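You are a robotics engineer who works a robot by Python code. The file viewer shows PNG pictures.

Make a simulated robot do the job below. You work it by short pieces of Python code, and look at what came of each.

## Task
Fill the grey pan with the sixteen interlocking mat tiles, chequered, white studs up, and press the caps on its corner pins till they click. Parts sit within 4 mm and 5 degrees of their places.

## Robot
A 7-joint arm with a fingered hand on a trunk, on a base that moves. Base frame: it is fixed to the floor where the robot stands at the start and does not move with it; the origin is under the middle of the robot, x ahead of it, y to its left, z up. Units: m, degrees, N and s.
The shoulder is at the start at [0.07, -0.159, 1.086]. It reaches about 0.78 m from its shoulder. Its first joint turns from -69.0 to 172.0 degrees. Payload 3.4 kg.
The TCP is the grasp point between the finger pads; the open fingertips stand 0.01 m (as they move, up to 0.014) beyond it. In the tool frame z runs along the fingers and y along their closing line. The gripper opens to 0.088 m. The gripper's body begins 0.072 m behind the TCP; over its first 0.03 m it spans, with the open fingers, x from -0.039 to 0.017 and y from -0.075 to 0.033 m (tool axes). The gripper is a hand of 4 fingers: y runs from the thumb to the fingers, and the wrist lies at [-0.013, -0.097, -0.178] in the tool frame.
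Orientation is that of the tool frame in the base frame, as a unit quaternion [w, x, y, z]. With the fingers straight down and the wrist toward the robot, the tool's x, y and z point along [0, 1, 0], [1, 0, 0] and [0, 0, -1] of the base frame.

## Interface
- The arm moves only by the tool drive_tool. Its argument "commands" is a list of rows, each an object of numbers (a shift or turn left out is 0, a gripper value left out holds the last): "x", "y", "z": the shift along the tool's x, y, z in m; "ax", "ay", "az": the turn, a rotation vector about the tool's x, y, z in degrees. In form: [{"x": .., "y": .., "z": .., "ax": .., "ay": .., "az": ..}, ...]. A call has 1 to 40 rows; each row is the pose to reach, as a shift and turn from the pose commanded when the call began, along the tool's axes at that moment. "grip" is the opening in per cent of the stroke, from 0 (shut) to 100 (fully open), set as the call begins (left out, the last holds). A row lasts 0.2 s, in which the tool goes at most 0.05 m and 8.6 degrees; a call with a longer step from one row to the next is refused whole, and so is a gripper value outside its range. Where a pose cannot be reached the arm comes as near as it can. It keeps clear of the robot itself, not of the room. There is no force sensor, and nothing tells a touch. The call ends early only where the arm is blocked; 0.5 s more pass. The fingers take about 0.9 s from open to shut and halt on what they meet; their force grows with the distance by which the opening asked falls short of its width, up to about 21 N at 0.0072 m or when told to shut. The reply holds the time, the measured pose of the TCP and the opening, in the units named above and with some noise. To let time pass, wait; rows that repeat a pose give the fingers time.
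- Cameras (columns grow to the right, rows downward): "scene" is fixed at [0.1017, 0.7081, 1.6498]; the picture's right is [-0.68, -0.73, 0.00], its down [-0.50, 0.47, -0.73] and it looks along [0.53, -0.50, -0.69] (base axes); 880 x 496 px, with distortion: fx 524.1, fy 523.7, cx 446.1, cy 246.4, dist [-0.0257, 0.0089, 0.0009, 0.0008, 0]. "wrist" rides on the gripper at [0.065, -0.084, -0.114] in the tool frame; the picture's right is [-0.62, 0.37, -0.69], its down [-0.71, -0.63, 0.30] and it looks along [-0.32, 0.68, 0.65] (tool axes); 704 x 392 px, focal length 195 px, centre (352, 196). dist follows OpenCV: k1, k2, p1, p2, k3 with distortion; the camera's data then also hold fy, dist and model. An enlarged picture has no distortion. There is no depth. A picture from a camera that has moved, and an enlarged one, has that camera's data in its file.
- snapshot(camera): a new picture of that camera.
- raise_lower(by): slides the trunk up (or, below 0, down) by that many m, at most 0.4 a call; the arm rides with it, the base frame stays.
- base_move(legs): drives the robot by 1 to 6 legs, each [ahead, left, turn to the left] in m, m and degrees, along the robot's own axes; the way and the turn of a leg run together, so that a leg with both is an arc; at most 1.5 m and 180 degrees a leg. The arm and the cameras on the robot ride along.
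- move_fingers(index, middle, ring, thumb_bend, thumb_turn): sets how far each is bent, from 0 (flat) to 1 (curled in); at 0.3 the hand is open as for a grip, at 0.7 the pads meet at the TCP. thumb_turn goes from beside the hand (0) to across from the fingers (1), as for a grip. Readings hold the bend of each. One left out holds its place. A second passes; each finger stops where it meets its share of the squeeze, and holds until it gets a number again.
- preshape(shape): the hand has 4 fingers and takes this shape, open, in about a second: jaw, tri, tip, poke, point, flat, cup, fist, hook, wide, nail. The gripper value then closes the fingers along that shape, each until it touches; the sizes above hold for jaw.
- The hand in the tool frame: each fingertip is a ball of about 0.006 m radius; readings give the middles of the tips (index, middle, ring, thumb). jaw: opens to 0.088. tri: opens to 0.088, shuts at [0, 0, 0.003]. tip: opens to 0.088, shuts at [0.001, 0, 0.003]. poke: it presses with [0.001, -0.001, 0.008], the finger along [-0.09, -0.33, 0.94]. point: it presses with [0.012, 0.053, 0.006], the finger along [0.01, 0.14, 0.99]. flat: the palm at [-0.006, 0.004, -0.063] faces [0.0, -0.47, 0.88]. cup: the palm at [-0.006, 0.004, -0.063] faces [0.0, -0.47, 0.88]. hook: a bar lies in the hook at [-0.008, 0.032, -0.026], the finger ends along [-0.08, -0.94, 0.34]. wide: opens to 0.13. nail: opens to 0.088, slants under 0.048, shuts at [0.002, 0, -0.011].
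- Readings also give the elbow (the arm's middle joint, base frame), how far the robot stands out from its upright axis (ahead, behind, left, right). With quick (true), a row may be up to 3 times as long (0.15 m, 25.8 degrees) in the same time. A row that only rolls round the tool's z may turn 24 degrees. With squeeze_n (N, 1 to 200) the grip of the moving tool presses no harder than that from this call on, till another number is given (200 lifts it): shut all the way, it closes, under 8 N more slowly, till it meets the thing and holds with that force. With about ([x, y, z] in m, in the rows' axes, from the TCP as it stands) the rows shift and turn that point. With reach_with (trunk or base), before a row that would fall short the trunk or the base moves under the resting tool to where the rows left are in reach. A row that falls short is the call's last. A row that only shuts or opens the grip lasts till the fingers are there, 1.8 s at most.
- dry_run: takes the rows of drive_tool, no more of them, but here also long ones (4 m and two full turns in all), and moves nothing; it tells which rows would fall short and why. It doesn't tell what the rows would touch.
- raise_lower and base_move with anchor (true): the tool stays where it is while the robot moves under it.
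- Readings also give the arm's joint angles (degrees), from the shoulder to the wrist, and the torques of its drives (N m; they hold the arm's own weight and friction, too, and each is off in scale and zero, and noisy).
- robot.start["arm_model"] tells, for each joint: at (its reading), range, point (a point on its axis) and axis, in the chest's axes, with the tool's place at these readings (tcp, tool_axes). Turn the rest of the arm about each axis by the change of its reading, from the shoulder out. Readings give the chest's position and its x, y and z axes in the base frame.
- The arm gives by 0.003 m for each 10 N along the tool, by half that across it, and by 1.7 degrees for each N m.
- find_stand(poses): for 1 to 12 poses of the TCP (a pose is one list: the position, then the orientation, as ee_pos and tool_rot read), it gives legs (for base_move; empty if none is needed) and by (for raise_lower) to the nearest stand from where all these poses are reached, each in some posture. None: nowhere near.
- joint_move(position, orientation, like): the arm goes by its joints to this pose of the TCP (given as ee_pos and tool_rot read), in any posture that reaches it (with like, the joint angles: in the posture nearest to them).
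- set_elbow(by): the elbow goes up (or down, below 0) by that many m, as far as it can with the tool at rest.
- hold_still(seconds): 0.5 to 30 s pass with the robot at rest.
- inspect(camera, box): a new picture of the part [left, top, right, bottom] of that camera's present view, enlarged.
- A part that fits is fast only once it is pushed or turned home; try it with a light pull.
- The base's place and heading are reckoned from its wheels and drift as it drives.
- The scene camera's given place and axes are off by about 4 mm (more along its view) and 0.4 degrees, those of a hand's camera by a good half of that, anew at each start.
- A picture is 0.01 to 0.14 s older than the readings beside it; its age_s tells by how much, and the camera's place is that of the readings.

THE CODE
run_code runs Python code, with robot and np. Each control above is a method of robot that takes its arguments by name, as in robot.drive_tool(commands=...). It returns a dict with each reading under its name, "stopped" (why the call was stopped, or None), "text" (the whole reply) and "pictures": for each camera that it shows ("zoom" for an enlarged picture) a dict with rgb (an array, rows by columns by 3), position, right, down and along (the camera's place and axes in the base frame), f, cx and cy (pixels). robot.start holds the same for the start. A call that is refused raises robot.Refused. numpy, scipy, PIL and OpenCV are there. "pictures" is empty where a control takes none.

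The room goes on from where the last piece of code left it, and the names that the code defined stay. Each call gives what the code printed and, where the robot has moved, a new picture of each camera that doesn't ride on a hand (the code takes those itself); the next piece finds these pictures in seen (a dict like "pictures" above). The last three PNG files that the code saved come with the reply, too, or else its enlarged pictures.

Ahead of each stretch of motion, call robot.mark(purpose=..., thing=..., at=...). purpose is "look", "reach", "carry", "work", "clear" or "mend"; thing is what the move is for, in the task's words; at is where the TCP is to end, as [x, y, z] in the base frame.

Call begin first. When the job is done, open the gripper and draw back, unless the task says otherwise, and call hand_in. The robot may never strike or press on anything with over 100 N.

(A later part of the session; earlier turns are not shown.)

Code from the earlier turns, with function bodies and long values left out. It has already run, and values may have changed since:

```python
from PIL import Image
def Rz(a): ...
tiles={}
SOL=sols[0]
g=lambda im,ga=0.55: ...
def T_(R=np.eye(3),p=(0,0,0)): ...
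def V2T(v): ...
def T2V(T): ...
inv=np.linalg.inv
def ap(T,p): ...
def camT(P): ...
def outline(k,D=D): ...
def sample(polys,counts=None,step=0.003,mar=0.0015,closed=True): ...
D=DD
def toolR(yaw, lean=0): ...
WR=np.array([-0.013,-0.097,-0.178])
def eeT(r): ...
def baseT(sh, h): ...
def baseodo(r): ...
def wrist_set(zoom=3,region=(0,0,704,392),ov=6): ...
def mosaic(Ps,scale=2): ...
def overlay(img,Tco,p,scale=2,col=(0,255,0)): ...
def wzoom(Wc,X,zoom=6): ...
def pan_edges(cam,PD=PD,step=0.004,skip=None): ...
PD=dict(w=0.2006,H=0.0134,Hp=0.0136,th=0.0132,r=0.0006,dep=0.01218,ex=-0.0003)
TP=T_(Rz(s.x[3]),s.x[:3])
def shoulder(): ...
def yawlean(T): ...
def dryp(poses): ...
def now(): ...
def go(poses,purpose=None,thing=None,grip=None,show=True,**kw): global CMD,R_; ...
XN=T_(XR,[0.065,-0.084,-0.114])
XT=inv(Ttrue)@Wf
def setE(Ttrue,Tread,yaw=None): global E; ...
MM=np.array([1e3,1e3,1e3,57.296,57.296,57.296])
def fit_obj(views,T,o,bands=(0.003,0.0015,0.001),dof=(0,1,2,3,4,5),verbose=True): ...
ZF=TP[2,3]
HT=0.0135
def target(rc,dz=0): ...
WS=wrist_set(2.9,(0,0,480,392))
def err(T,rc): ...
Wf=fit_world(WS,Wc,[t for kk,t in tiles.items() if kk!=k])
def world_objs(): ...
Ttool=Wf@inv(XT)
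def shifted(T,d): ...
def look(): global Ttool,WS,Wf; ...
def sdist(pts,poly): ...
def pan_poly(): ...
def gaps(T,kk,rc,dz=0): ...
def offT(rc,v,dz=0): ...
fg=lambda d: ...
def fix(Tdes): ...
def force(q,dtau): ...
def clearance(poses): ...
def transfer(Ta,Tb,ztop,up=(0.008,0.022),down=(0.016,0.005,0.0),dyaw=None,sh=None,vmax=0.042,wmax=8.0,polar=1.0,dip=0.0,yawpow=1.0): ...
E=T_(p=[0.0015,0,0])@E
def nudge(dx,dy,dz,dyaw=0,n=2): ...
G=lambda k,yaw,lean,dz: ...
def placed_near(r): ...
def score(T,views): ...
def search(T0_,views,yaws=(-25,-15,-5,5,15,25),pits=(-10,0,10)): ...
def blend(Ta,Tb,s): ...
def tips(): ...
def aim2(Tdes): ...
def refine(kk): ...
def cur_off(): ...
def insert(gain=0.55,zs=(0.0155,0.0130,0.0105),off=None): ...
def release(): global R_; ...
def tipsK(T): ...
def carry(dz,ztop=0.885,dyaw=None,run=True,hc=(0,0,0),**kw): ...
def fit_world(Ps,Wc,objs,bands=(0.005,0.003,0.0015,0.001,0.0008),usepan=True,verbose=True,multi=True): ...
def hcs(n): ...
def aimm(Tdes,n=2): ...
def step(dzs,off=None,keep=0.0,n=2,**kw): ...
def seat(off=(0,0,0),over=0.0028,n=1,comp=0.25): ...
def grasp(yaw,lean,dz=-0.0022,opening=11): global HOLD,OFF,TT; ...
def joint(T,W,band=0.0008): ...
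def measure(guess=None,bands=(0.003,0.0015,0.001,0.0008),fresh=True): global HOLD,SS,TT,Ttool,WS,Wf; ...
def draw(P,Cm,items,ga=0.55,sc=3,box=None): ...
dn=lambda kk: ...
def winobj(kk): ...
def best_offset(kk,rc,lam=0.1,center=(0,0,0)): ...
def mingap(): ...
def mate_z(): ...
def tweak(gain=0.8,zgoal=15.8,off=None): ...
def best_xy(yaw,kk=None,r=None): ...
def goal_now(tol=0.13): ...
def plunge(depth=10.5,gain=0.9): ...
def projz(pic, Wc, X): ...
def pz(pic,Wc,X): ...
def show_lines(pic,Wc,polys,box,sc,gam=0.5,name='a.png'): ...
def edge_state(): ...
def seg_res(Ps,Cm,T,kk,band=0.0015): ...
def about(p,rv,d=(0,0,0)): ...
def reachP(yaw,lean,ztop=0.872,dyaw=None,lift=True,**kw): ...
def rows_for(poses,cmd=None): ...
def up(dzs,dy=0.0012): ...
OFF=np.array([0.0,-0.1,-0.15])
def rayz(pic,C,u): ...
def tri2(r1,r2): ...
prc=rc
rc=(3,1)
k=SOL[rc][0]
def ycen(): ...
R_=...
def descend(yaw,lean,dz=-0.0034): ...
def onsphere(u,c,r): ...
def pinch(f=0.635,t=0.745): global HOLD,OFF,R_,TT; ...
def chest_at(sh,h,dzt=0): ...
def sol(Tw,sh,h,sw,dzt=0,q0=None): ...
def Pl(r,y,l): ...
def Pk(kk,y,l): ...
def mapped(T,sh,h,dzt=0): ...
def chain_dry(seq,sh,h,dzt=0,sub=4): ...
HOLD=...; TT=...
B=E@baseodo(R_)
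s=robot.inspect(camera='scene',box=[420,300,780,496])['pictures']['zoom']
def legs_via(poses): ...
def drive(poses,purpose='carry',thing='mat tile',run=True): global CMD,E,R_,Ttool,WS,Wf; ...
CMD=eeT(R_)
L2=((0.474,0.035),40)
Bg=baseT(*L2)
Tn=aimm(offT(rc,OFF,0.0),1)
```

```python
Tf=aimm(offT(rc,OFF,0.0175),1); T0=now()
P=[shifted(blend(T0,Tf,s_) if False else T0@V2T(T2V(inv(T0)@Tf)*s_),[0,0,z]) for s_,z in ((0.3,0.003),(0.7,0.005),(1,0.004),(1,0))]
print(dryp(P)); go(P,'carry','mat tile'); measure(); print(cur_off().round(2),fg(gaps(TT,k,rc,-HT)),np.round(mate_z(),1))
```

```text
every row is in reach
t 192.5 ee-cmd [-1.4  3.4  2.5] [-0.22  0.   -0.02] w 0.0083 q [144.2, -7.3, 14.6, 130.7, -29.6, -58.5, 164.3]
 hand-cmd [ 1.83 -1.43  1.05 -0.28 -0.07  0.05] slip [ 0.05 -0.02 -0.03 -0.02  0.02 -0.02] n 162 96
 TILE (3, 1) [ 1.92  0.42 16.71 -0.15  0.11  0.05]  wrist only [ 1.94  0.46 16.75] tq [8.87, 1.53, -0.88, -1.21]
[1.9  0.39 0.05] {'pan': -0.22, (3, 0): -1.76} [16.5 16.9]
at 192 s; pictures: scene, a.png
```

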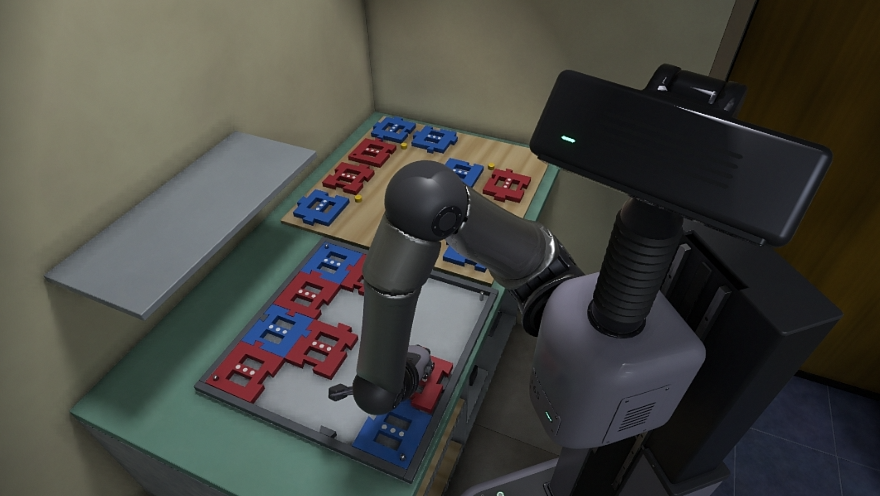

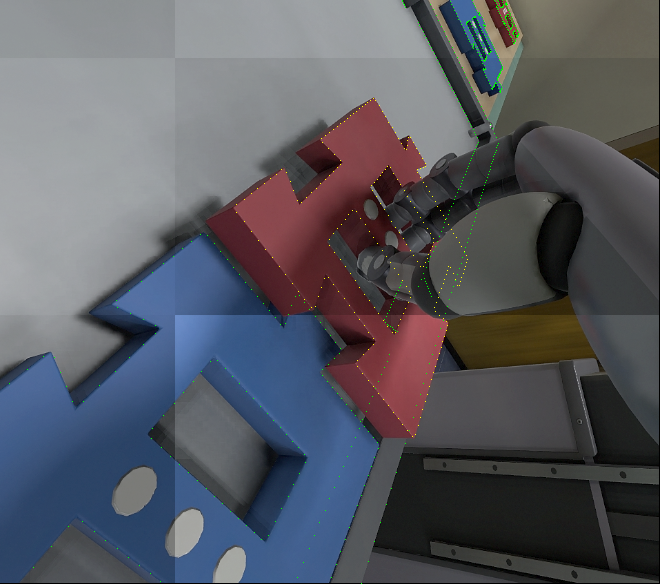

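```python
tweak(0.95,zgoal=15.0); print(fg(gaps(TT,k,rc,-HT)))
```

```text
hand-cmd [ 2.03 -0.48  0.77 -0.28 -0.02  0.03] slip [-0.05  0.01  0.03  0.02  0.02 -0.01] n 164 95
 TILE (3, 1) [ 0.15 -0.45 16.08 -0.11  0.04  0.07]  wrist only [ 0.27 -0.45 16.14] tq [8.72, 0.76, -0.26, -1.13]
  d [-2.13 -0.05  0.  ] now [ 0.14 -0.47  0.07] gap -0.37 mate z [15.9 16.2]
{'pan': 0.14, (3, 0): -0.37}
at 193 s; pictures: scene, a.png
```

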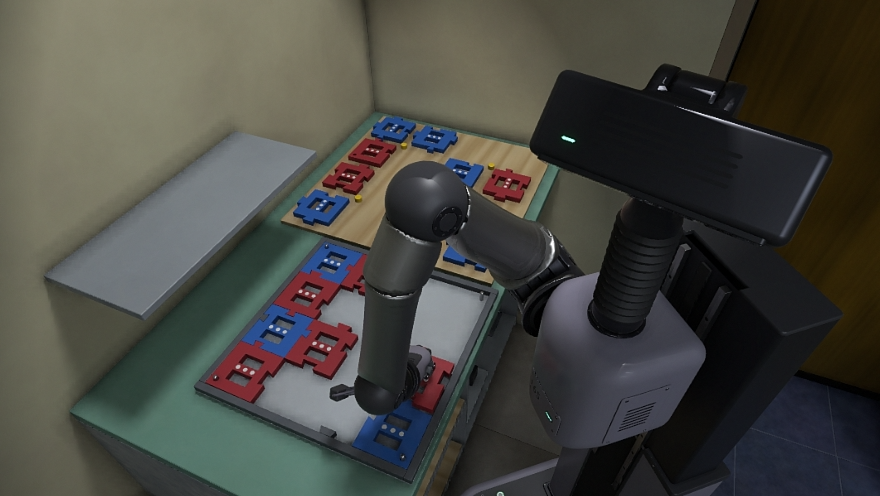

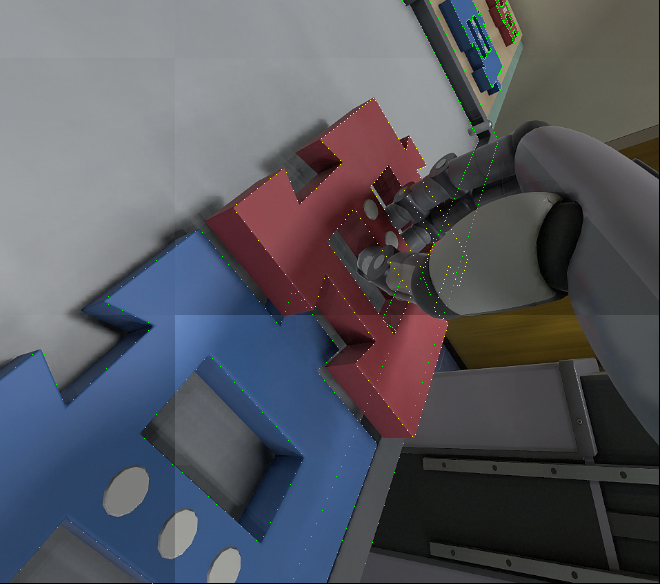

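```python
def tweak(gain=0.9,zgoal=14.7,off=None):
    off=OFF if off is None else np.array(off); c=cur_off(); d=(off-c)*gain
    if abs(d[2])<0.17: d[2]=0
    dz=zgoal-mate_z()[0]; dz=0 if abs(dz)<0.3 else dz*0.8
    go([about(TT[:3,3],[0,0,d[2]],[d[0],d[1],dz])@now()],'carry','mat tile',show=False); measure(); print('  d',d.round(2),round(dz,2),'now',cur_off().round(2),fg(gaps(TT,k,rc,-HT)),'mate z',np.round(mate_z(),1))
def plunge(depth=11.0,gain=0.7):
    d=(np.r_[best_xy(cur_off()[2])[0],0]-cur_off())*gain; z0,z1=mate_z(); dz=depth-z1
    go([shifted(now(),np.array([d[0],d[1],z])*1e-3) for z in (min(0,14.0-z0),dz)],'carry','mat tile',show=False); measure(); print('  plunged: d',d.round(2),round(dz,1),'now',cur_off().round(2),fg(gaps(TT,k,rc,-HT)),'mate z',np.round(mate_z(),1))
    return mate_z()[1]<13.0
tweak()
if mingap()>0.12: print(plunge())
```

```text
hand-cmd [ 2.14  0.16  0.63 -0.28 -0.05  0.05] slip [-0.03  0.01  0.03  0.05  0.03  0.01] n 165 96
 TILE (3, 1) [-0.08 -0.28 15.32 -0.09  0.02  0.05]  wrist only [-0.07 -0.33 15.33] tq [7.84, 0.67, -0.45, -1.58]
  d [-0.44  0.73  0.  ] -1.0 now [-0.08 -0.29  0.05] {'pan': 0.39, (3, 0): -0.11} mate z [15.2 15.4]
at 194 s; pictures: scene, a.png
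```

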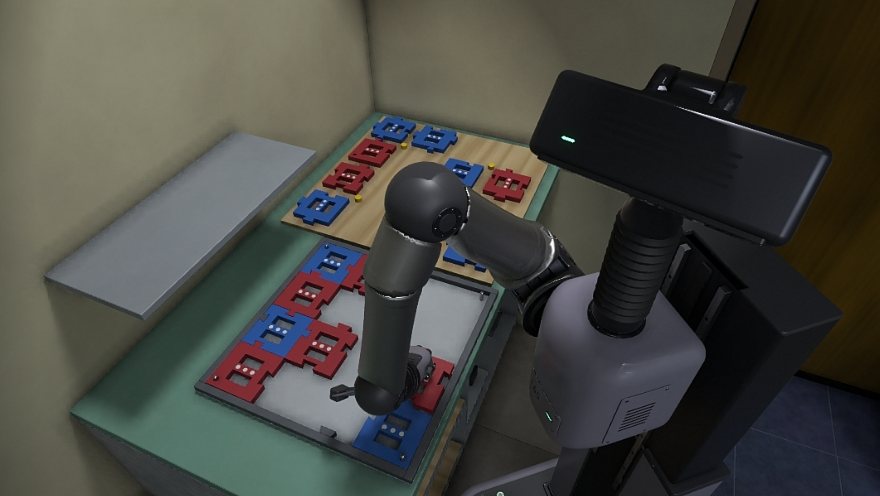

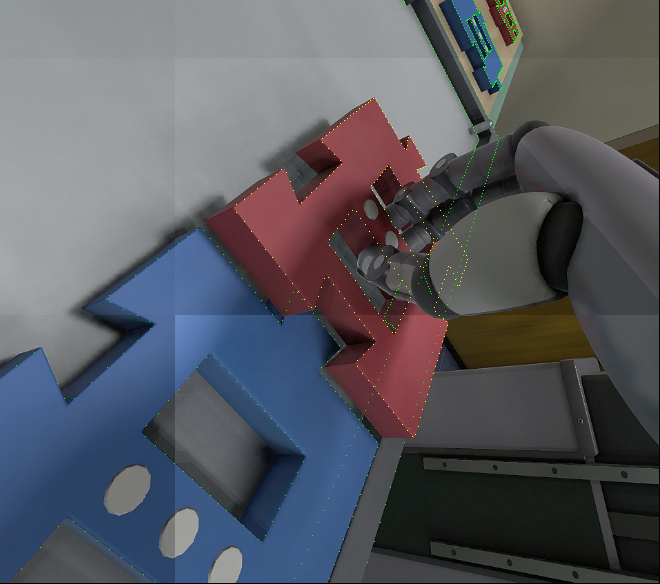

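```python
tweak(1.0,zgoal=14.6)
if mingap()>0.12: print(plunge())
```

```text
hand-cmd [ 1.46  0.85  0.7  -0.28 -0.04  0.04] slip [ 0.05 -0.04 -0.06 -0.03 -0.03 -0.02] n 163 94
 TILE (3, 1) [-0.97 -0.45 14.88 -0.11  0.05  0.04]  wrist only [-0.9  -0.45 14.95] tq [8.76, 0.69, -0.32, -1.14]
  d [-0.26  0.63  0.  ] -0.5 now [-0.98 -0.47  0.04] {'pan': -0.23, (3, 0): 0.1} mate z [14.7 15. ]
at 194 s; pictures: scene, a.png
```

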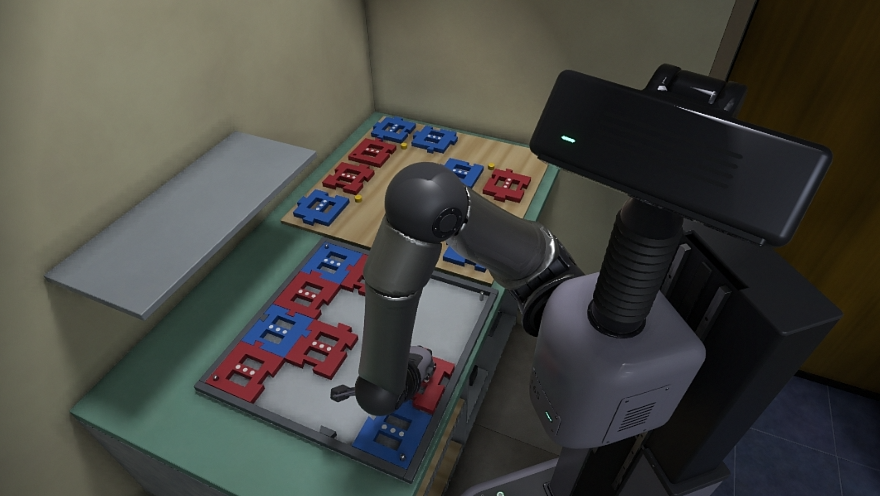

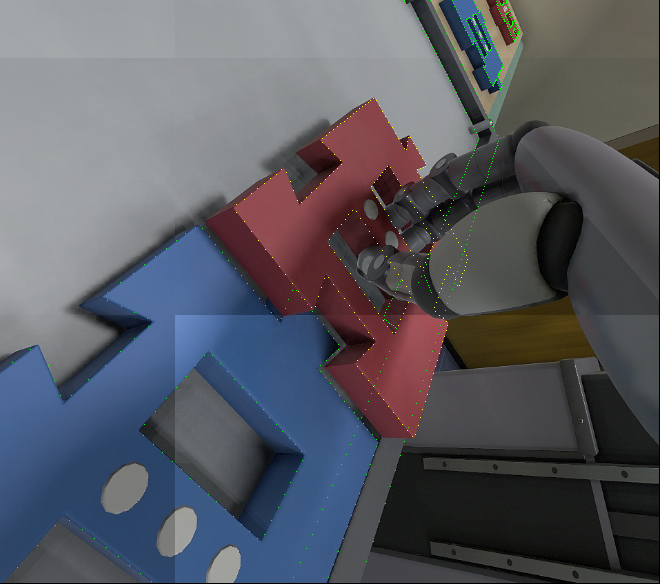

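```python
def probe(depth=12.2,gain=1.0,over=0.0):
    d=(np.r_[best_xy(cur_off()[2])[0],0]-cur_off())*gain; d[:2]+=over*d[:2]/max(np.linalg.norm(d[:2]),1e-6); z0,z1=mate_z(); dz=depth-z1
    go([shifted(now(),np.array([d[0],d[1],z])*1e-3) for z in (min(0,14.2-z0),dz)],'carry','mat tile',show=False); measure(); print('  probed: d',d.round(2),round(dz,1),'now',cur_off().round(2),fg(gaps(TT,k,rc,-HT)),'mate z',np.round(mate_z(),1))
    return mate_z()[1]<13.2
print(probe())
```

```text
hand-cmd [ 0.85  0.32 -0.76 -0.31 -0.08  0.03] slip [-0.03  0.05  0.15 -0.07  0.07  0.01] n 167 98
 TILE (3, 1) [-0.8   1.14 13.66 -0.07  0.15  0.06]  wrist only [-0.79  1.06 13.65] tq [7.8, 0.81, -0.65, -1.69]
  probed: d [ 0.62  0.89 -0.04] -2.8 now [-0.83  1.12  0.06] {'pan': -0.09, (3, 0): -0.21} mate z [13.5 13.9]
False
at 195 s; pictures: scene, a.png
```

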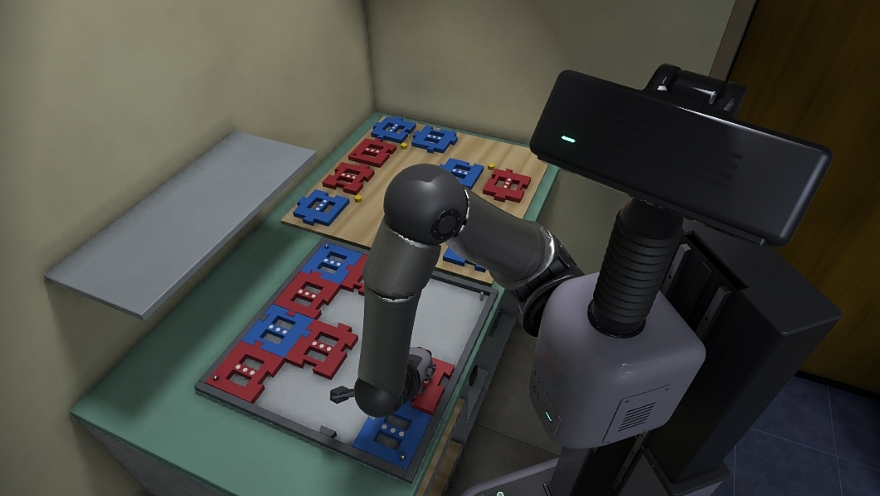

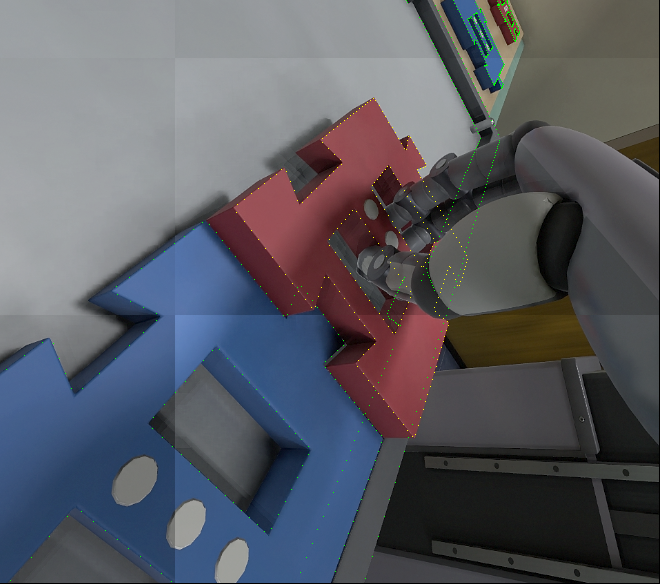

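```python
def slide(over=0.45,dz=-0.5,n=3,dyaw=0.0):
    d=(np.r_[best_xy(cur_off()[2]+dyaw)[0],0]-cur_off())[:2]; d=d+over*d/max(np.linalg.norm(d),1e-6)
    go([about(TT[:3,3],[0,0,dyaw*s_],np.r_[d,dz]*s_)@now() for s_ in np.arange(1,n+1)/n],'carry','mat tile',show=False); measure(); print('  slid: d',d.round(2),'now',cur_off().round(2),fg(gaps(TT,k,rc,-HT)),'mate z',np.round(mate_z(),1))
    return mate_z()[1]<13.2
print(slide())
```

```text
hand-cmd [ 0.64 -0.36  0.46 -0.28 -0.08  0.04] slip [-0.05  0.2  -0.11 -2.32 -0.63 -0.36] n 166 97
 TILE (3, 1) [-0.3   0.55 11.77 -0.67  2.46 -0.32]  wrist only [-0.29  0.48 11.76] tq [8.88, 1.36, -0.86, -0.95]
  slid: d [ 0.73 -1.1 ] now [-0.77  0.42 -0.32] {'pan': -0.25, (3, 0): 0.49} mate z [ 9.1 14.5]
False
at 195 s; pictures: scene, a.png
```

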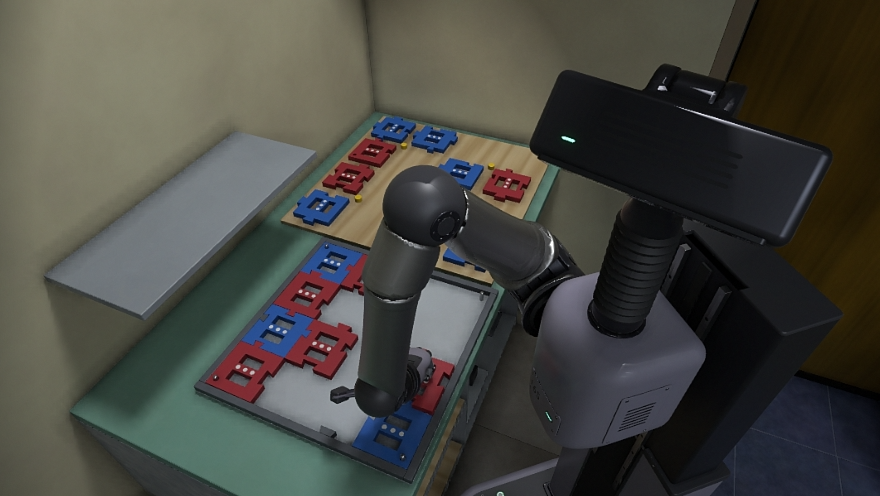

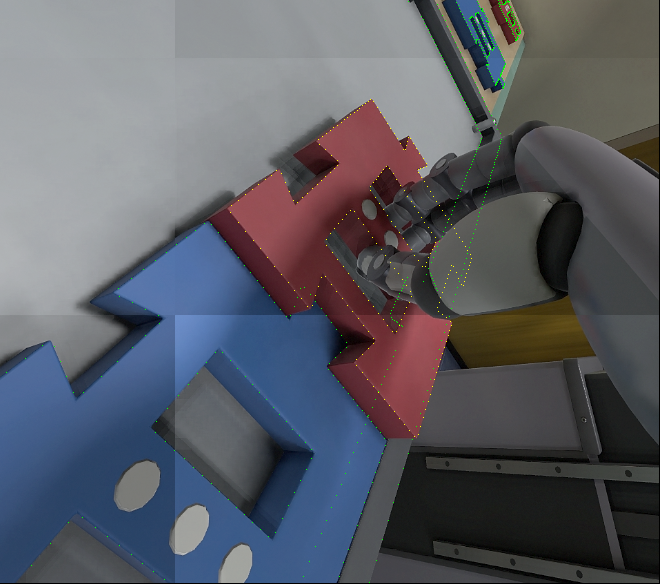

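```python
def lowinfo():
    # boundary points of the held tile that overlap something, with their heights
    pts=sample([outline(k,D)],step=0.001,mar=0.0)[0]; W_=ap(TT,pts-[0,0,HT]); out=[]
    obs={}
    if 0 in rc or 3 in rc: obs['pan']=-sdist(W_[:,:2],pan_poly())
    for k2,t in tiles.items():
        if k2!=k and 'rc' in t and max(abs(t['rc'][0]-rc[0]),abs(t['rc'][1]-rc[1]))==1: obs[t['rc']]=sdist(W_[:,:2],ap(t['T'],outline(k2,D))[:,:2])
    for nm,d in obs.items():
        for i in np.nonzero(d<0.00015)[0]: out.append((nm,(W_[i,:2]-target(rc)[:2,3])*1e3,(W_[i,2]-ZF)*1e3,d[i]*1e3,i))
    groups=[]
    for o in out:
        if groups and groups[-1][-1][0]==o[0] and o[4]-groups[-1][-1][4]<=1: groups[-1].append(o)
        else: groups.append([o])
    for g_ in groups: print('   near',g_[0][0],g_[0][1].round(0),g_[-1][1].round(0),'z %.1f..%.1f'%(g_[0][2],g_[-1][2]),'gap %.2f'%min(o[3] for o in g_))
lowinfo(); print(slide(over=0.7,dz=-0.3,dyaw=0.4)); lowinfo()
```

```text
near pan [-51. -49.] [-51. -25.] z 14.5..14.2 gap -0.25
   near pan [-39. -28.] [-39.   0.] z 13.7..13.4 gap -0.25
   near pan [-50.  -2.] [-50.  25.] z 13.9..13.6 gap 0.00
 hand-cmd [ 0.53  0.1   1.18 -0.16 -0.04  0.16] slip [ 0.03 -0.37 -0.05  0.44  1.51  0.25] n 164 95
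 TILE (3, 1) [ 0.31 -0.18 10.79  0.94  1.99  0.17]  wrist only [ 0.32 -0.25 10.79] tq [8.36, 0.66, -1.03, -1.15]
  slid: d [ 1.12 -0.11] now [-0.07 -0.    0.17] {'pan': 0.59, (3, 0): 0.12} mate z [ 9.9 13.3]
False
   near (3, 0) [-13.  47.] [-15.  39.] z 12.0..12.0 gap 0.12
at 196 s; pictures: scene, a.png
```

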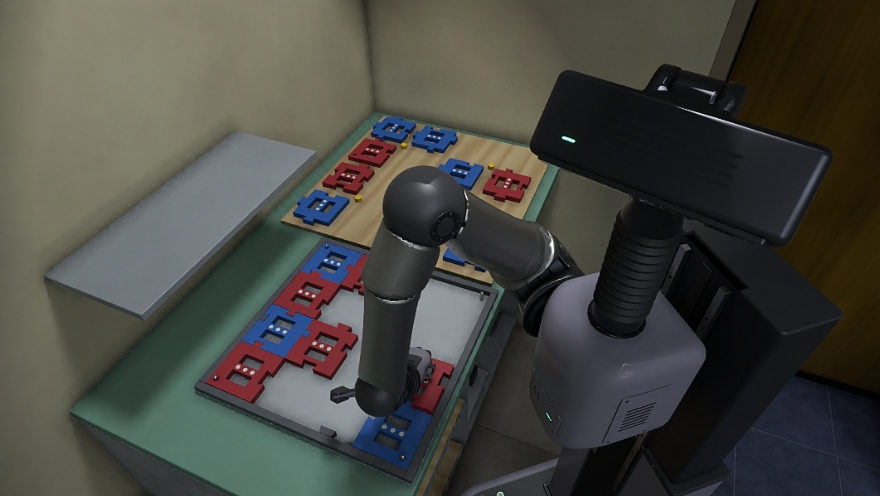

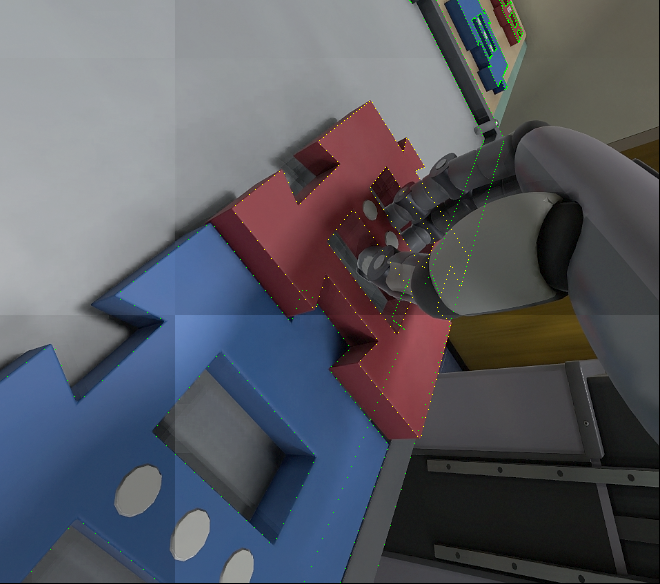

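```python
def seat(off=None,over=2.3,comp=0.2,lev=0.7):
    off=OFF if off is None else np.array(off,float); e=err(TT,rc); c=cur_off(); d=off-c; pb=ap(TT,[0,0,-HT*0.8])
    u=TT[:2,3]-shoulder(); u/=np.linalg.norm(u); rv=np.array([-e[3]*lev,-e[4]*lev,d[2]]); z=e[2]
    P=[about(pb,rv*a,[d[0]*a,d[1]*a,-z*b])@now() for a,b in ((0.4,0.3),(0.8,0.62),(1,0.9))]+[about(pb,rv,np.r_[d[:2]+u*over*comp,-z-over])@now()]
    go(P,'carry','mat tile',show=False); measure(); print(' seated',cur_off().round(2),fg(gaps(TT,k,rc,-HT)),'z',np.round(mate_z(),1),'tips',tipsK(TT),R_['bend'])
seat(off=(-0.3,0.15,0.0))
```

```text
hand-cmd [ 0.1   0.74 -0.53 -0.08  0.1  -0.19] slip [ 0.05  0.02  0.57  0.51 -0.39 -0.49] n 175 97
 TILE (3, 1) [ 0.08 -0.09  0.09  0.03  0.01 -0.13]  wrist only [-0.06 -0.25 -0.05] tq [7.22, 0.86, -1.46, -1.08]
 seated [ 0.08 -0.08 -0.13] {'pan': 0.68, (3, 0): -0.31} z [0.1 0.1] tips [[3.7, 10.6, 4.0], [-11.7, 9.5, 5.2], [0.5, -12.6, 4.5]] [0.56, 0.57, 0.96, 0.73, 1.0]
at 197 s; pictures: scene, a.png
```

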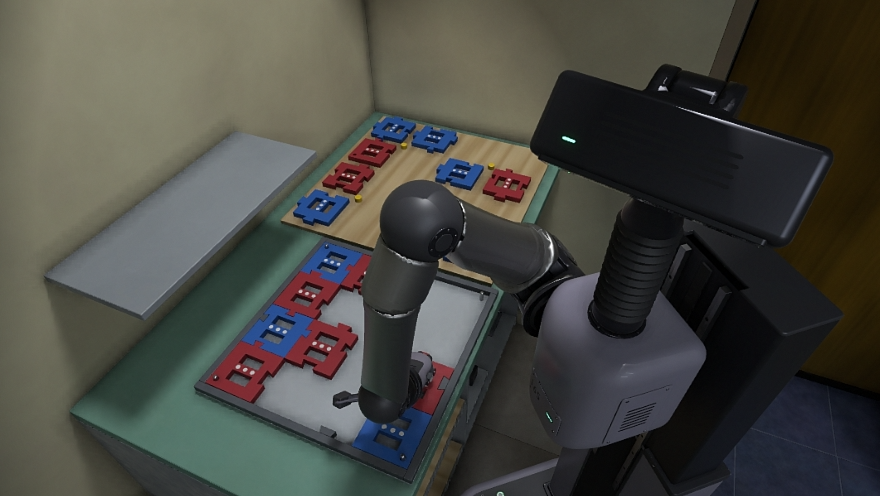

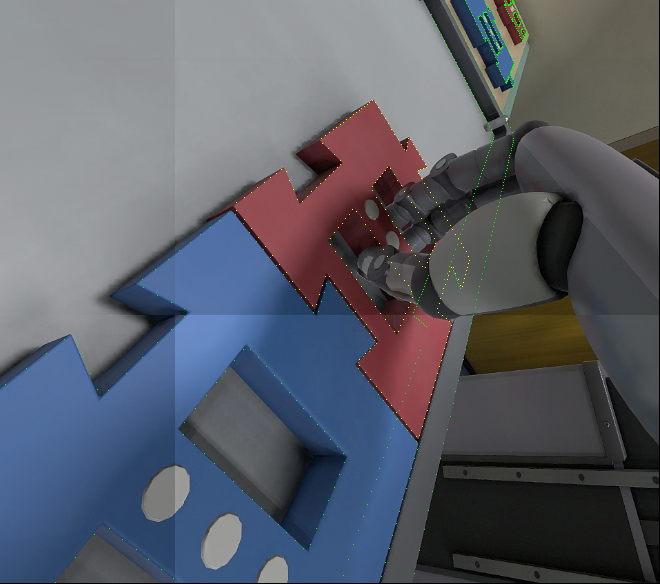

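```python
def tile_y(T,yaw): # tile frame with the axes of an upright hand at this yaw
    q_=np.round((np.degrees(np.arctan2(T[1,0],T[0,0]))-yaw)/90); return T@T_(Rz(-q_*np.pi/2)@Rz(-np.radians(yaw))@toolR(yaw,0))
HN=inv(Ttool)@tile_y(TT,-90); print((T2V(HN)*MM).round(2))
def tipsT(T,yaw,tips=None): return (ap(inv(tile_y(T,yaw))@Ttool,np.array(R_['fingertips'])[[0,1,3]] if tips is None else np.array(tips)*1e-3)*1e3).round(1).tolist()
print('loaded',tipsT(TT,-90)); print('open',tipsT(TT,-90,[[5.2,21.3,4.0],[-9.2,19.5,3.5],[0.5,-8.3,2.6]]),'knuckles',tipsT(TT,-90,[[5,29.5,-6.5],[-10.2,28.8,-6.5]]))
def release(i=0.56,m=0.575,t=0.69):
    global R_
    robot.mark(purpose='clear',thing='mat tile',at=[float(v) for v in CMD[:3,3]])
    R_=robot.move_fingers(index=i,middle=m,thumb_bend=t); print('released',R_['bend'],(np.array(R_['fingertips'])[[0,1,3]]*1e3).round(1).tolist())
    tiles[k]['T']=TT.copy(); tiles[k]['rc']=rc; tiles[k]['held']=False
release(); look(); T=fit_obj([(WS,Wf)],TT,tiles[k],dof=(0,1,5),verbose=False); print(err(T,rc),tipsT(T,-90))
```

```text
[ 0.94  8.89 -0.32  9.44  5.3   7.27]
loaded [[5.1, 10.0, 4.0], [-10.3, 11.0, 5.2], [-1.2, -12.6, 4.5]]
open [[5.5, 12.4, 2.7], [-8.9, 12.2, 1.0], [-3.0, -16.3, 5.5]] knuckles [[7.3, 18.6, -8.9], [-7.9, 19.8, -10.3]]
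released [0.55, 0.57, 0.96, 0.67, 1.0] [[5.9, 21.7, 3.8], [-9.1, 20.1, 3.4], [1.6, -8.4, 1.5]]
 cam n 671 inl 596 med 0.18
 hand-cmd [ 0.14  1.26 -0.27 -0.08  0.16 -0.2 ] table [ 0.32 -1.17  0.44] read-cmd [-2.16  6.67  1.2  -0.16  0.18 -0.3 ]
[ 0.02 -0.07  0.09  0.03  0.01 -0.16] [[6.4, 13.2, 2.7], [-8.6, 13.4, 1.1], [-1.7, -16.1, 4.8]]
at 199 s; pictures: scene, 1585_zoom.png, 1586_zoom.png, 1587_zoom.png
```

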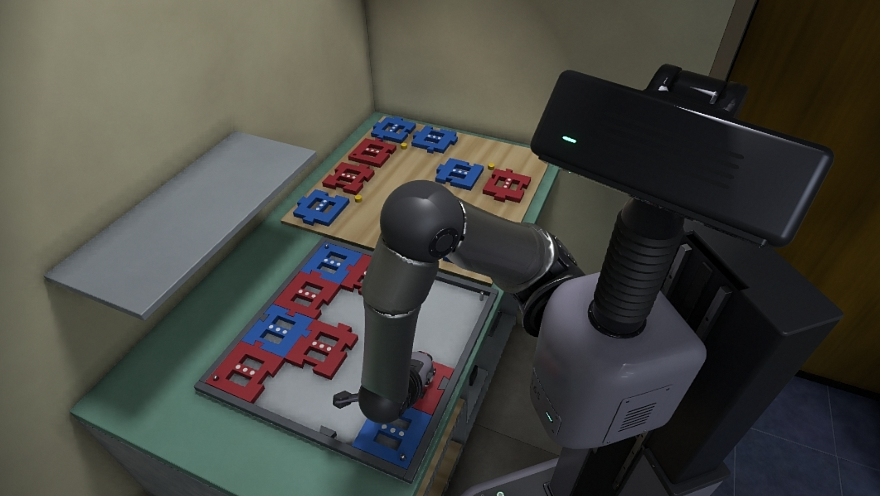

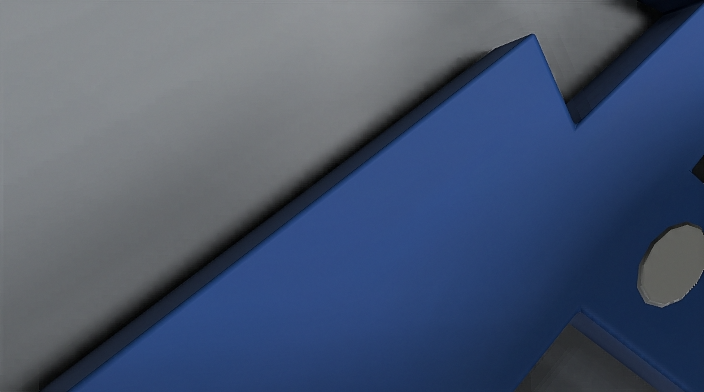

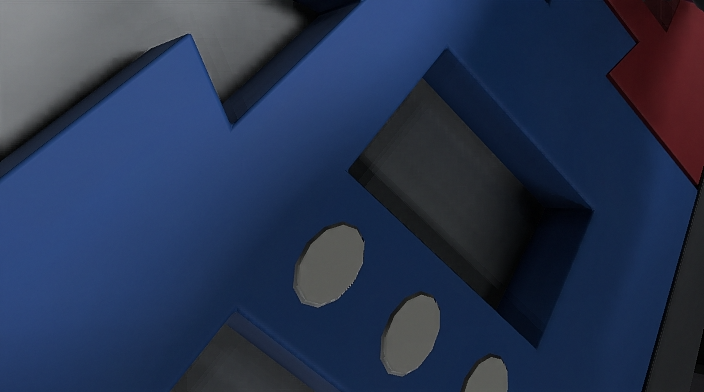

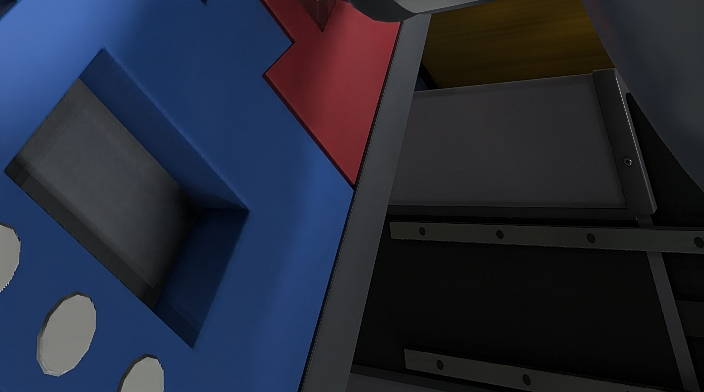

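```python
def GN(kk,yaw,dz=0.0,dy=0.0012): return tile_y(tiles[kk]['T'],yaw)@T_(p=[0,dy,-dz])@inv(HN)
def reach(yaw,ztop=0.875,dyaw=None,run=True,hov=0.016,**kw):
    u=up([0.004,0.012]); P=u+transfer(u[-1],GN(k,yaw,hov),ztop,up=(0.008,),down=(0.005,0.0015,0),dyaw=dyaw,**kw)
    d=dryp(P); print(len(P),d[:200],round(clearance(P),3))
    if run:
        assert d.startswith('every'); assert go(P,'reach','mat tile'); placed_near(prc); look(); print('tips',tipsT(tiles[k]['T'],yaw),'elbow',R_['elbow'])
    return P
def descend(yaw,dz=-0.0013):
    h=(inv(tiles[k]['T'])@Ttool)[2,3]; tq0=np.array(R_['joint torques'])
    go([fix(GN(k,yaw,z)) for z in (h*0.62,h*0.2,dz)],'reach','mat tile',show=False); F=force(R_['joint angles'],np.array(R_['joint torques'])-tq0)[0]
    look(); T=fit_obj([(WS,Wf)],tiles[k]['T'],tiles[k],dof=(0,1,5),verbose=False); print('tile moved',(T2V(inv(tiles[k]['T'])@T)*MM).round(1)); tiles[k]['T']=T
    tp=tipsT(T,yaw); print('touch',F,'tips',tp,R_['bend']); return tp
def pinch(yaw,f=0.635,t=0.745):
    global R_,TT,HOLD,OFF
    T=tiles[k]['T']; robot.mark(purpose='reach',thing='mat tile',at=[float(v) for v in CMD[:3,3]])
    R_=robot.move_fingers(index=f,middle=f,thumb_bend=t)
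    tiles[k]['held']=True; look(); TT=fit_obj([(WS,Wf)],T,tiles[k],bands=(0.005,0.003,0.0015,0.001),verbose=False); HOLD=inv(Ttool)@TT
    print('held',(T2V(inv(Ttool)@tile_y(TT,yaw))*MM).round(1),'tips',tipsT(TT,yaw),'moved',(T2V(inv(T)@TT)*MM).round(1),R_['bend'],R_['grip_width'])
    OFF=best_offset(k,rc); print('aim',OFF.round(2),fg(gaps(offT(rc,OFF),k,rc)))
    Image.fromarray(g(wzoom(Wf,TT[:3,3],4)['rgb'],0.5)).save('a.png')
prc=rc; rc=(1,0); k=SOL[rc][0]; print(k,SOL[rc],tiles[k]['e'],tiles[k]['col'])
P=reach(0,dyaw=90,polar=0.3,run=False); print(np.array([T[:3,3] for T in P[::2]]).round(3).tolist())
```

```text
(0, 0) ((0, 0), 1) [('T', 0, 'w'), ('S', 0, 'w'), ('F', 0, 0), ('T', 0, 'w')] B
21 every row is in reach 0.037
[[0.631, 0.154, 0.84], [0.632, 0.153, 0.856], [0.672, 0.128, 0.868], [0.739, 0.087, 0.874], [0.806, 0.045, 0.875], [0.87, -0.0, 0.875], [0.931, -0.05, 0.875], [0.987, -0.106, 0.875], [1.031, -0.169, 0.872], [1.05, -0.21, 0.865], [1.05, -0.21, 0.86]]
at 199 s; pictures: scene
```

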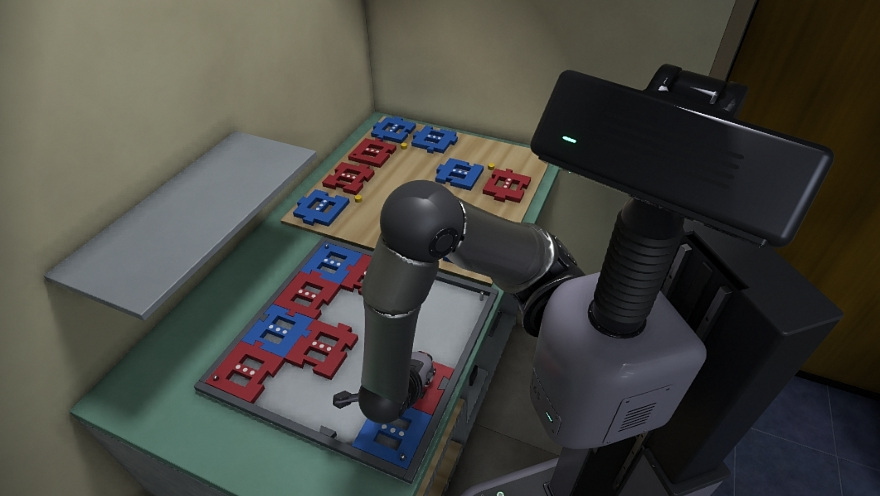

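```python
P=reach(0,dyaw=90,polar=0.3)
```

```text
21 every row is in reach 0.037
t 204.0 ee-cmd [-4.8 -3.7  1.7] [-0.    0.09  0.24] w 0.0154 q [153.0, 64.4, -46.0, 60.1, -138.6, 19.1, 99.3]
placed (3, 0) [-0.31  0.27  0.03] n 235 med 0.15
placed (3, 1) [ 0.15 -0.15 -0.14] n 255 med 0.09
 cam n 553 inl 528 med 0.15
 hand-cmd [-0.23 -1.69  1.6  -0.01  0.07  0.27] table [-1.36 -0.58 -1.81] read-cmd [-5.07 -2.87  2.55 -0.08  0.12  0.17]
tips [[5.6, 12.5, -11.7], [-9.4, 12.6, -13.3], [-3.3, -16.1, -8.0]] elbow [0.668, 0.1758, 1.1636]
at 204 s; pictures: scene, 1601_zoom.png, 1602_zoom.png, 1603_zoom.png
```

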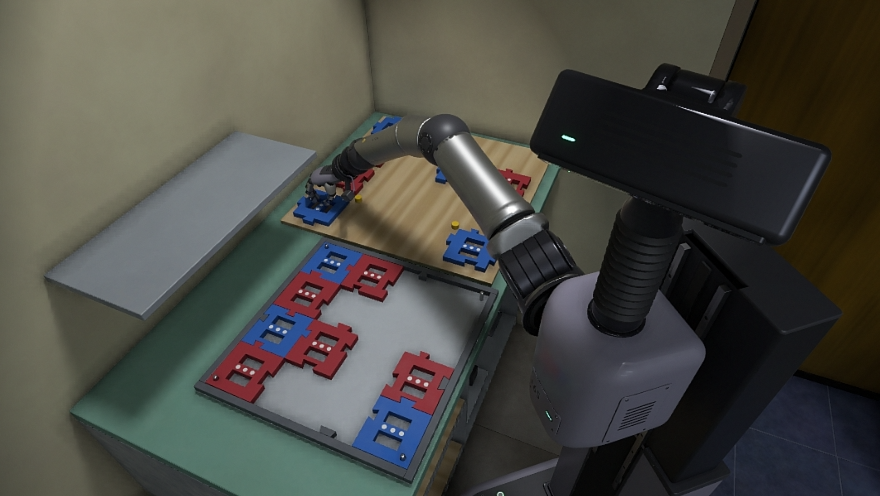

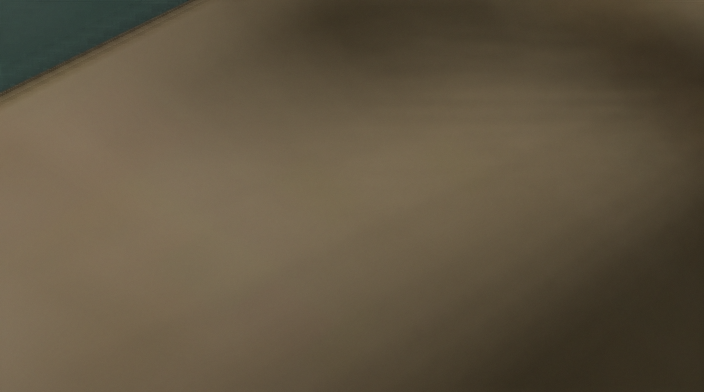

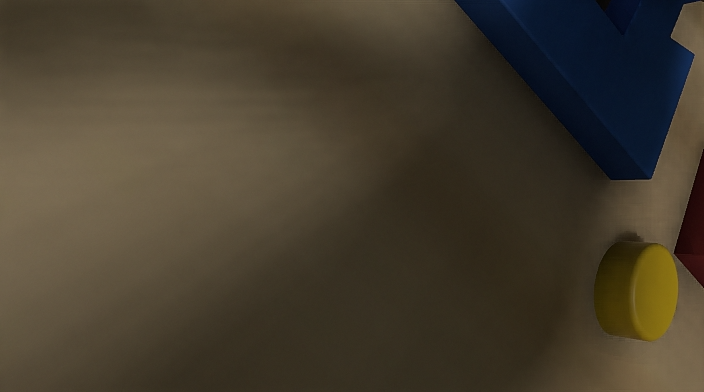

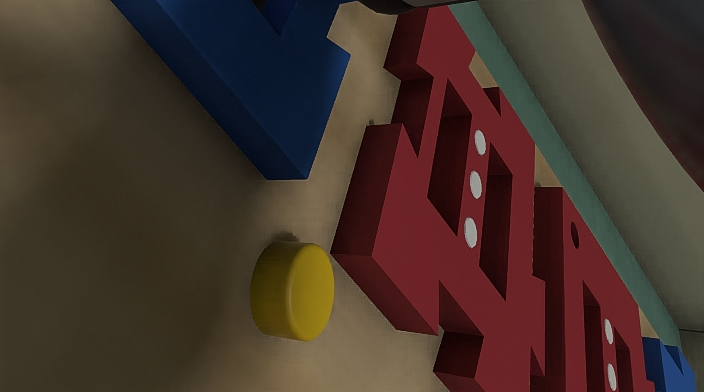

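```python
CAPV=[(wzoom(Wf,[0.99,-0.275,0.84],6),Wf.copy())]
tp=descend(0)
if min(t_[2] for t_ in tp)>1.0: pinch(0)
```

```text
cam n 516 inl 492 med 0.16
 hand-cmd [-0.02 -2.02  0.19 -0.09  0.26  0.07] table [-1.94 -0.31 -0.5 ] read-cmd [-5.31 -3.02  0.09 -0.05  0.26 -0.01]
tile moved [-0.  -0.1  0.   0.   0.  -0. ]
touch [ 0.  -1.2 -2.4] tips [[6.7, 13.3, 2.5], [-8.3, 13.5, 0.9], [-3.1, -15.7, 4.2]] [0.55, 0.57, 0.96, 0.69, 1.0]
at 205 s; pictures: scene, 1613_zoom.png, 1614_zoom.png, 1615_zoom.png
```

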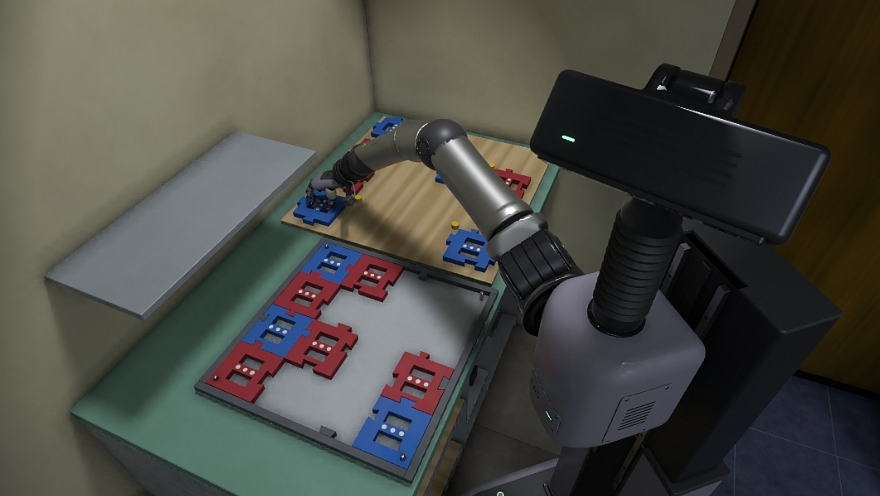

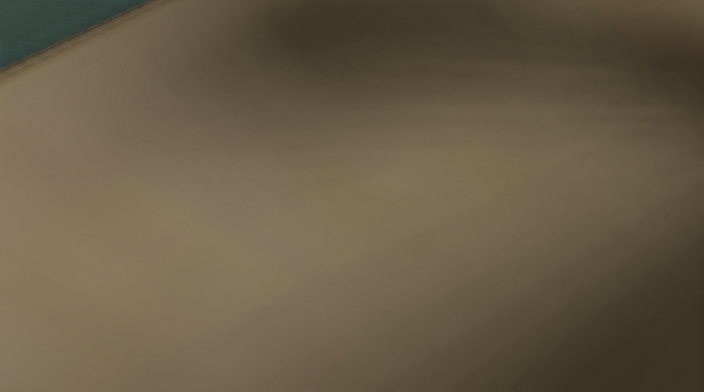

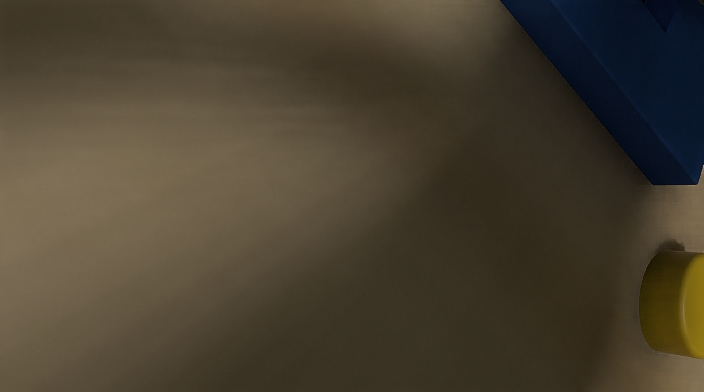

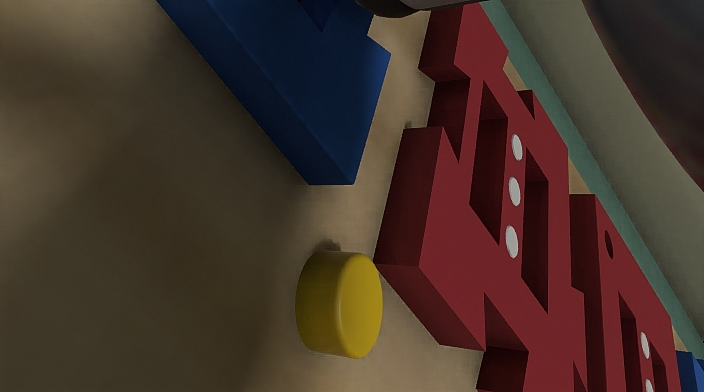

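```python
go([shifted(now(),[0,0,-0.0015])],show=False); pinch(0)
```

```text
cam n 356 inl 355 med 0.14
 hand-cmd [-0.41 -1.61 -1.19 -0.17  0.17  0.04] table [-1.73 -0.53  0.96] read-cmd [-6.39 -3.41 -0.8  -0.23  0.25 -0.01]
held [ 0.6  8.4 -0.2  9.5  5.4  7.3] tips [[6.0, 11.1, 4.1], [-10.1, 11.2, 3.5], [-2.4, -12.7, 5.8]] moved [ 0.4 -0.2 -0.2  0.1 -0.   0.3] [0.56, 0.58, 0.96, 0.72, 1.0] 0.01
aim [ 0.02  0.44 -0.34] {'pan': 0.12, (1, 1): 0.11, (0, 1): 0.93, (0, 0): 0.5}
at 207 s; pictures: scene, a.png
```

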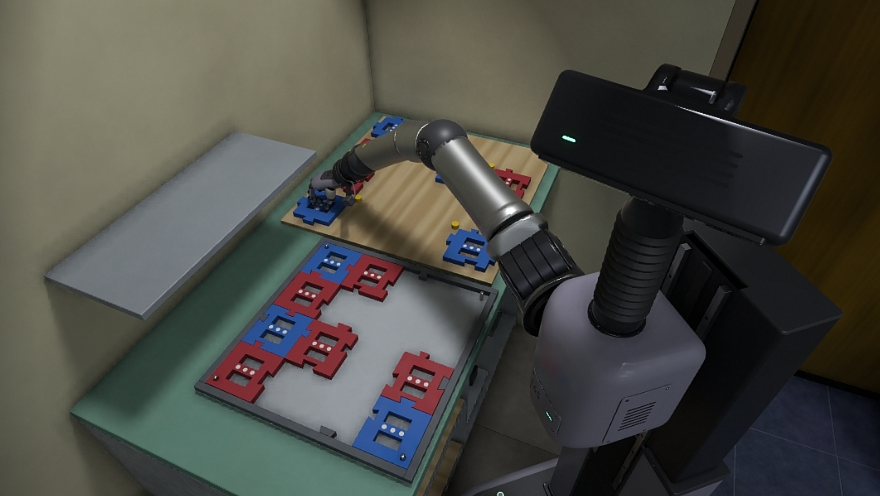

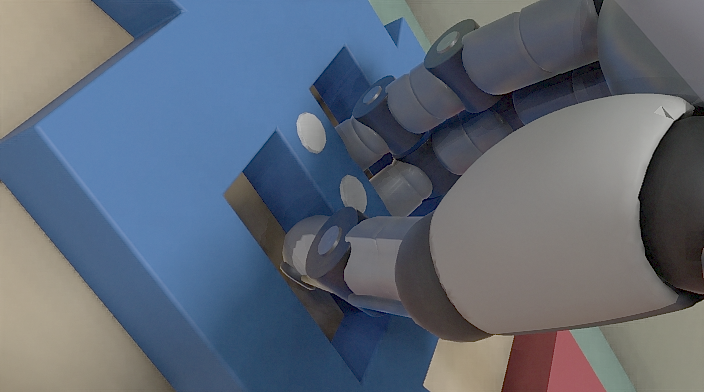

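```python
def tiltT(off,dz,tilt=(0,0)):
    T=offT(rc,off,dz); pb=T[:3,3]-[0,0,HT]; return about(pb,[tilt[0],tilt[1],0])@T
def carry(dz,ztop=0.887,dyaw=None,run=True,tilt=(0,0),off=None,hc=(0,0,0),**kw):
    P=transfer(now(),shifted(tiltT(OFF if off is None else off,dz,tilt)@inv(HOLD),-np.array(hc)*1e-3),ztop,up=(0.009,0.025),down=(0.008,0.0025,0),dyaw=dyaw,**kw); d=dryp(P); print(len(P),d[:200],round(clearance(P),3))
    if run:
        assert d.startswith('every'); assert go(P,'carry','mat tile')
        measure(); print('hold',(HOLD[:3,3]*1e3).round(1),'now',cur_off().round(2),fg(gaps(TT,k,rc,-HT)),np.round(mate_z(),1),'elbow',R_['elbow'])
    return P
print(((ap(offT(rc,OFF),outline(k,D))-target(rc)[:3,3])[:,:2]*1e3).round(1).tolist())
P=carry(0.0215,dyaw=-90,polar=0.0,tilt=(2.0,0))
```

```text
[[49.4, -49.5], [10.2, -49.3], [14.2, -61.3], [-14.9, -61.1], [-10.8, -49.1], [-49.9, -48.9], [-49.7, -10.7], [-37.7, -14.8], [-37.6, 16.2], [-49.6, 12.2], [-49.3, 50.4], [50.0, 49.8], [49.7, 10.7], [61.8, 14.6], [61.6, -14.5], [49.6, -10.4]]
19 every row is in reach 0.017
t 212.2 ee-cmd [-1.4  5.1  2.5] [-0.06  0.05 -0.03] w 0.0099 q [121.0, 2.1, 7.5, 76.3, -38.1, -82.9, 143.8]
 hand-cmd [ 1.76  0.54  1.72  0.02  0.08 -0.01] slip [ 0.08  1.04 -0.67 -1.11 -2.03 -4.37] n 161 132
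 TILE (1, 0) [ 2.73 -0.66 19.01  0.    1.13 -4.67]  wrist only [ 2.69 -0.82 18.91] tq [13.26, -0.77, -0.23, -3.61]
hold [1.7 8.5 0.4] now [ 2.51 -0.65 -4.67] {'pan': -2.38, (1, 1): -1.78, (0, 1): 1.98, (0, 0): -5.06} [17.8 20. ] elbow [0.5231, 0.4588, 1.1991]
at 212 s; pictures: scene, a.png
```

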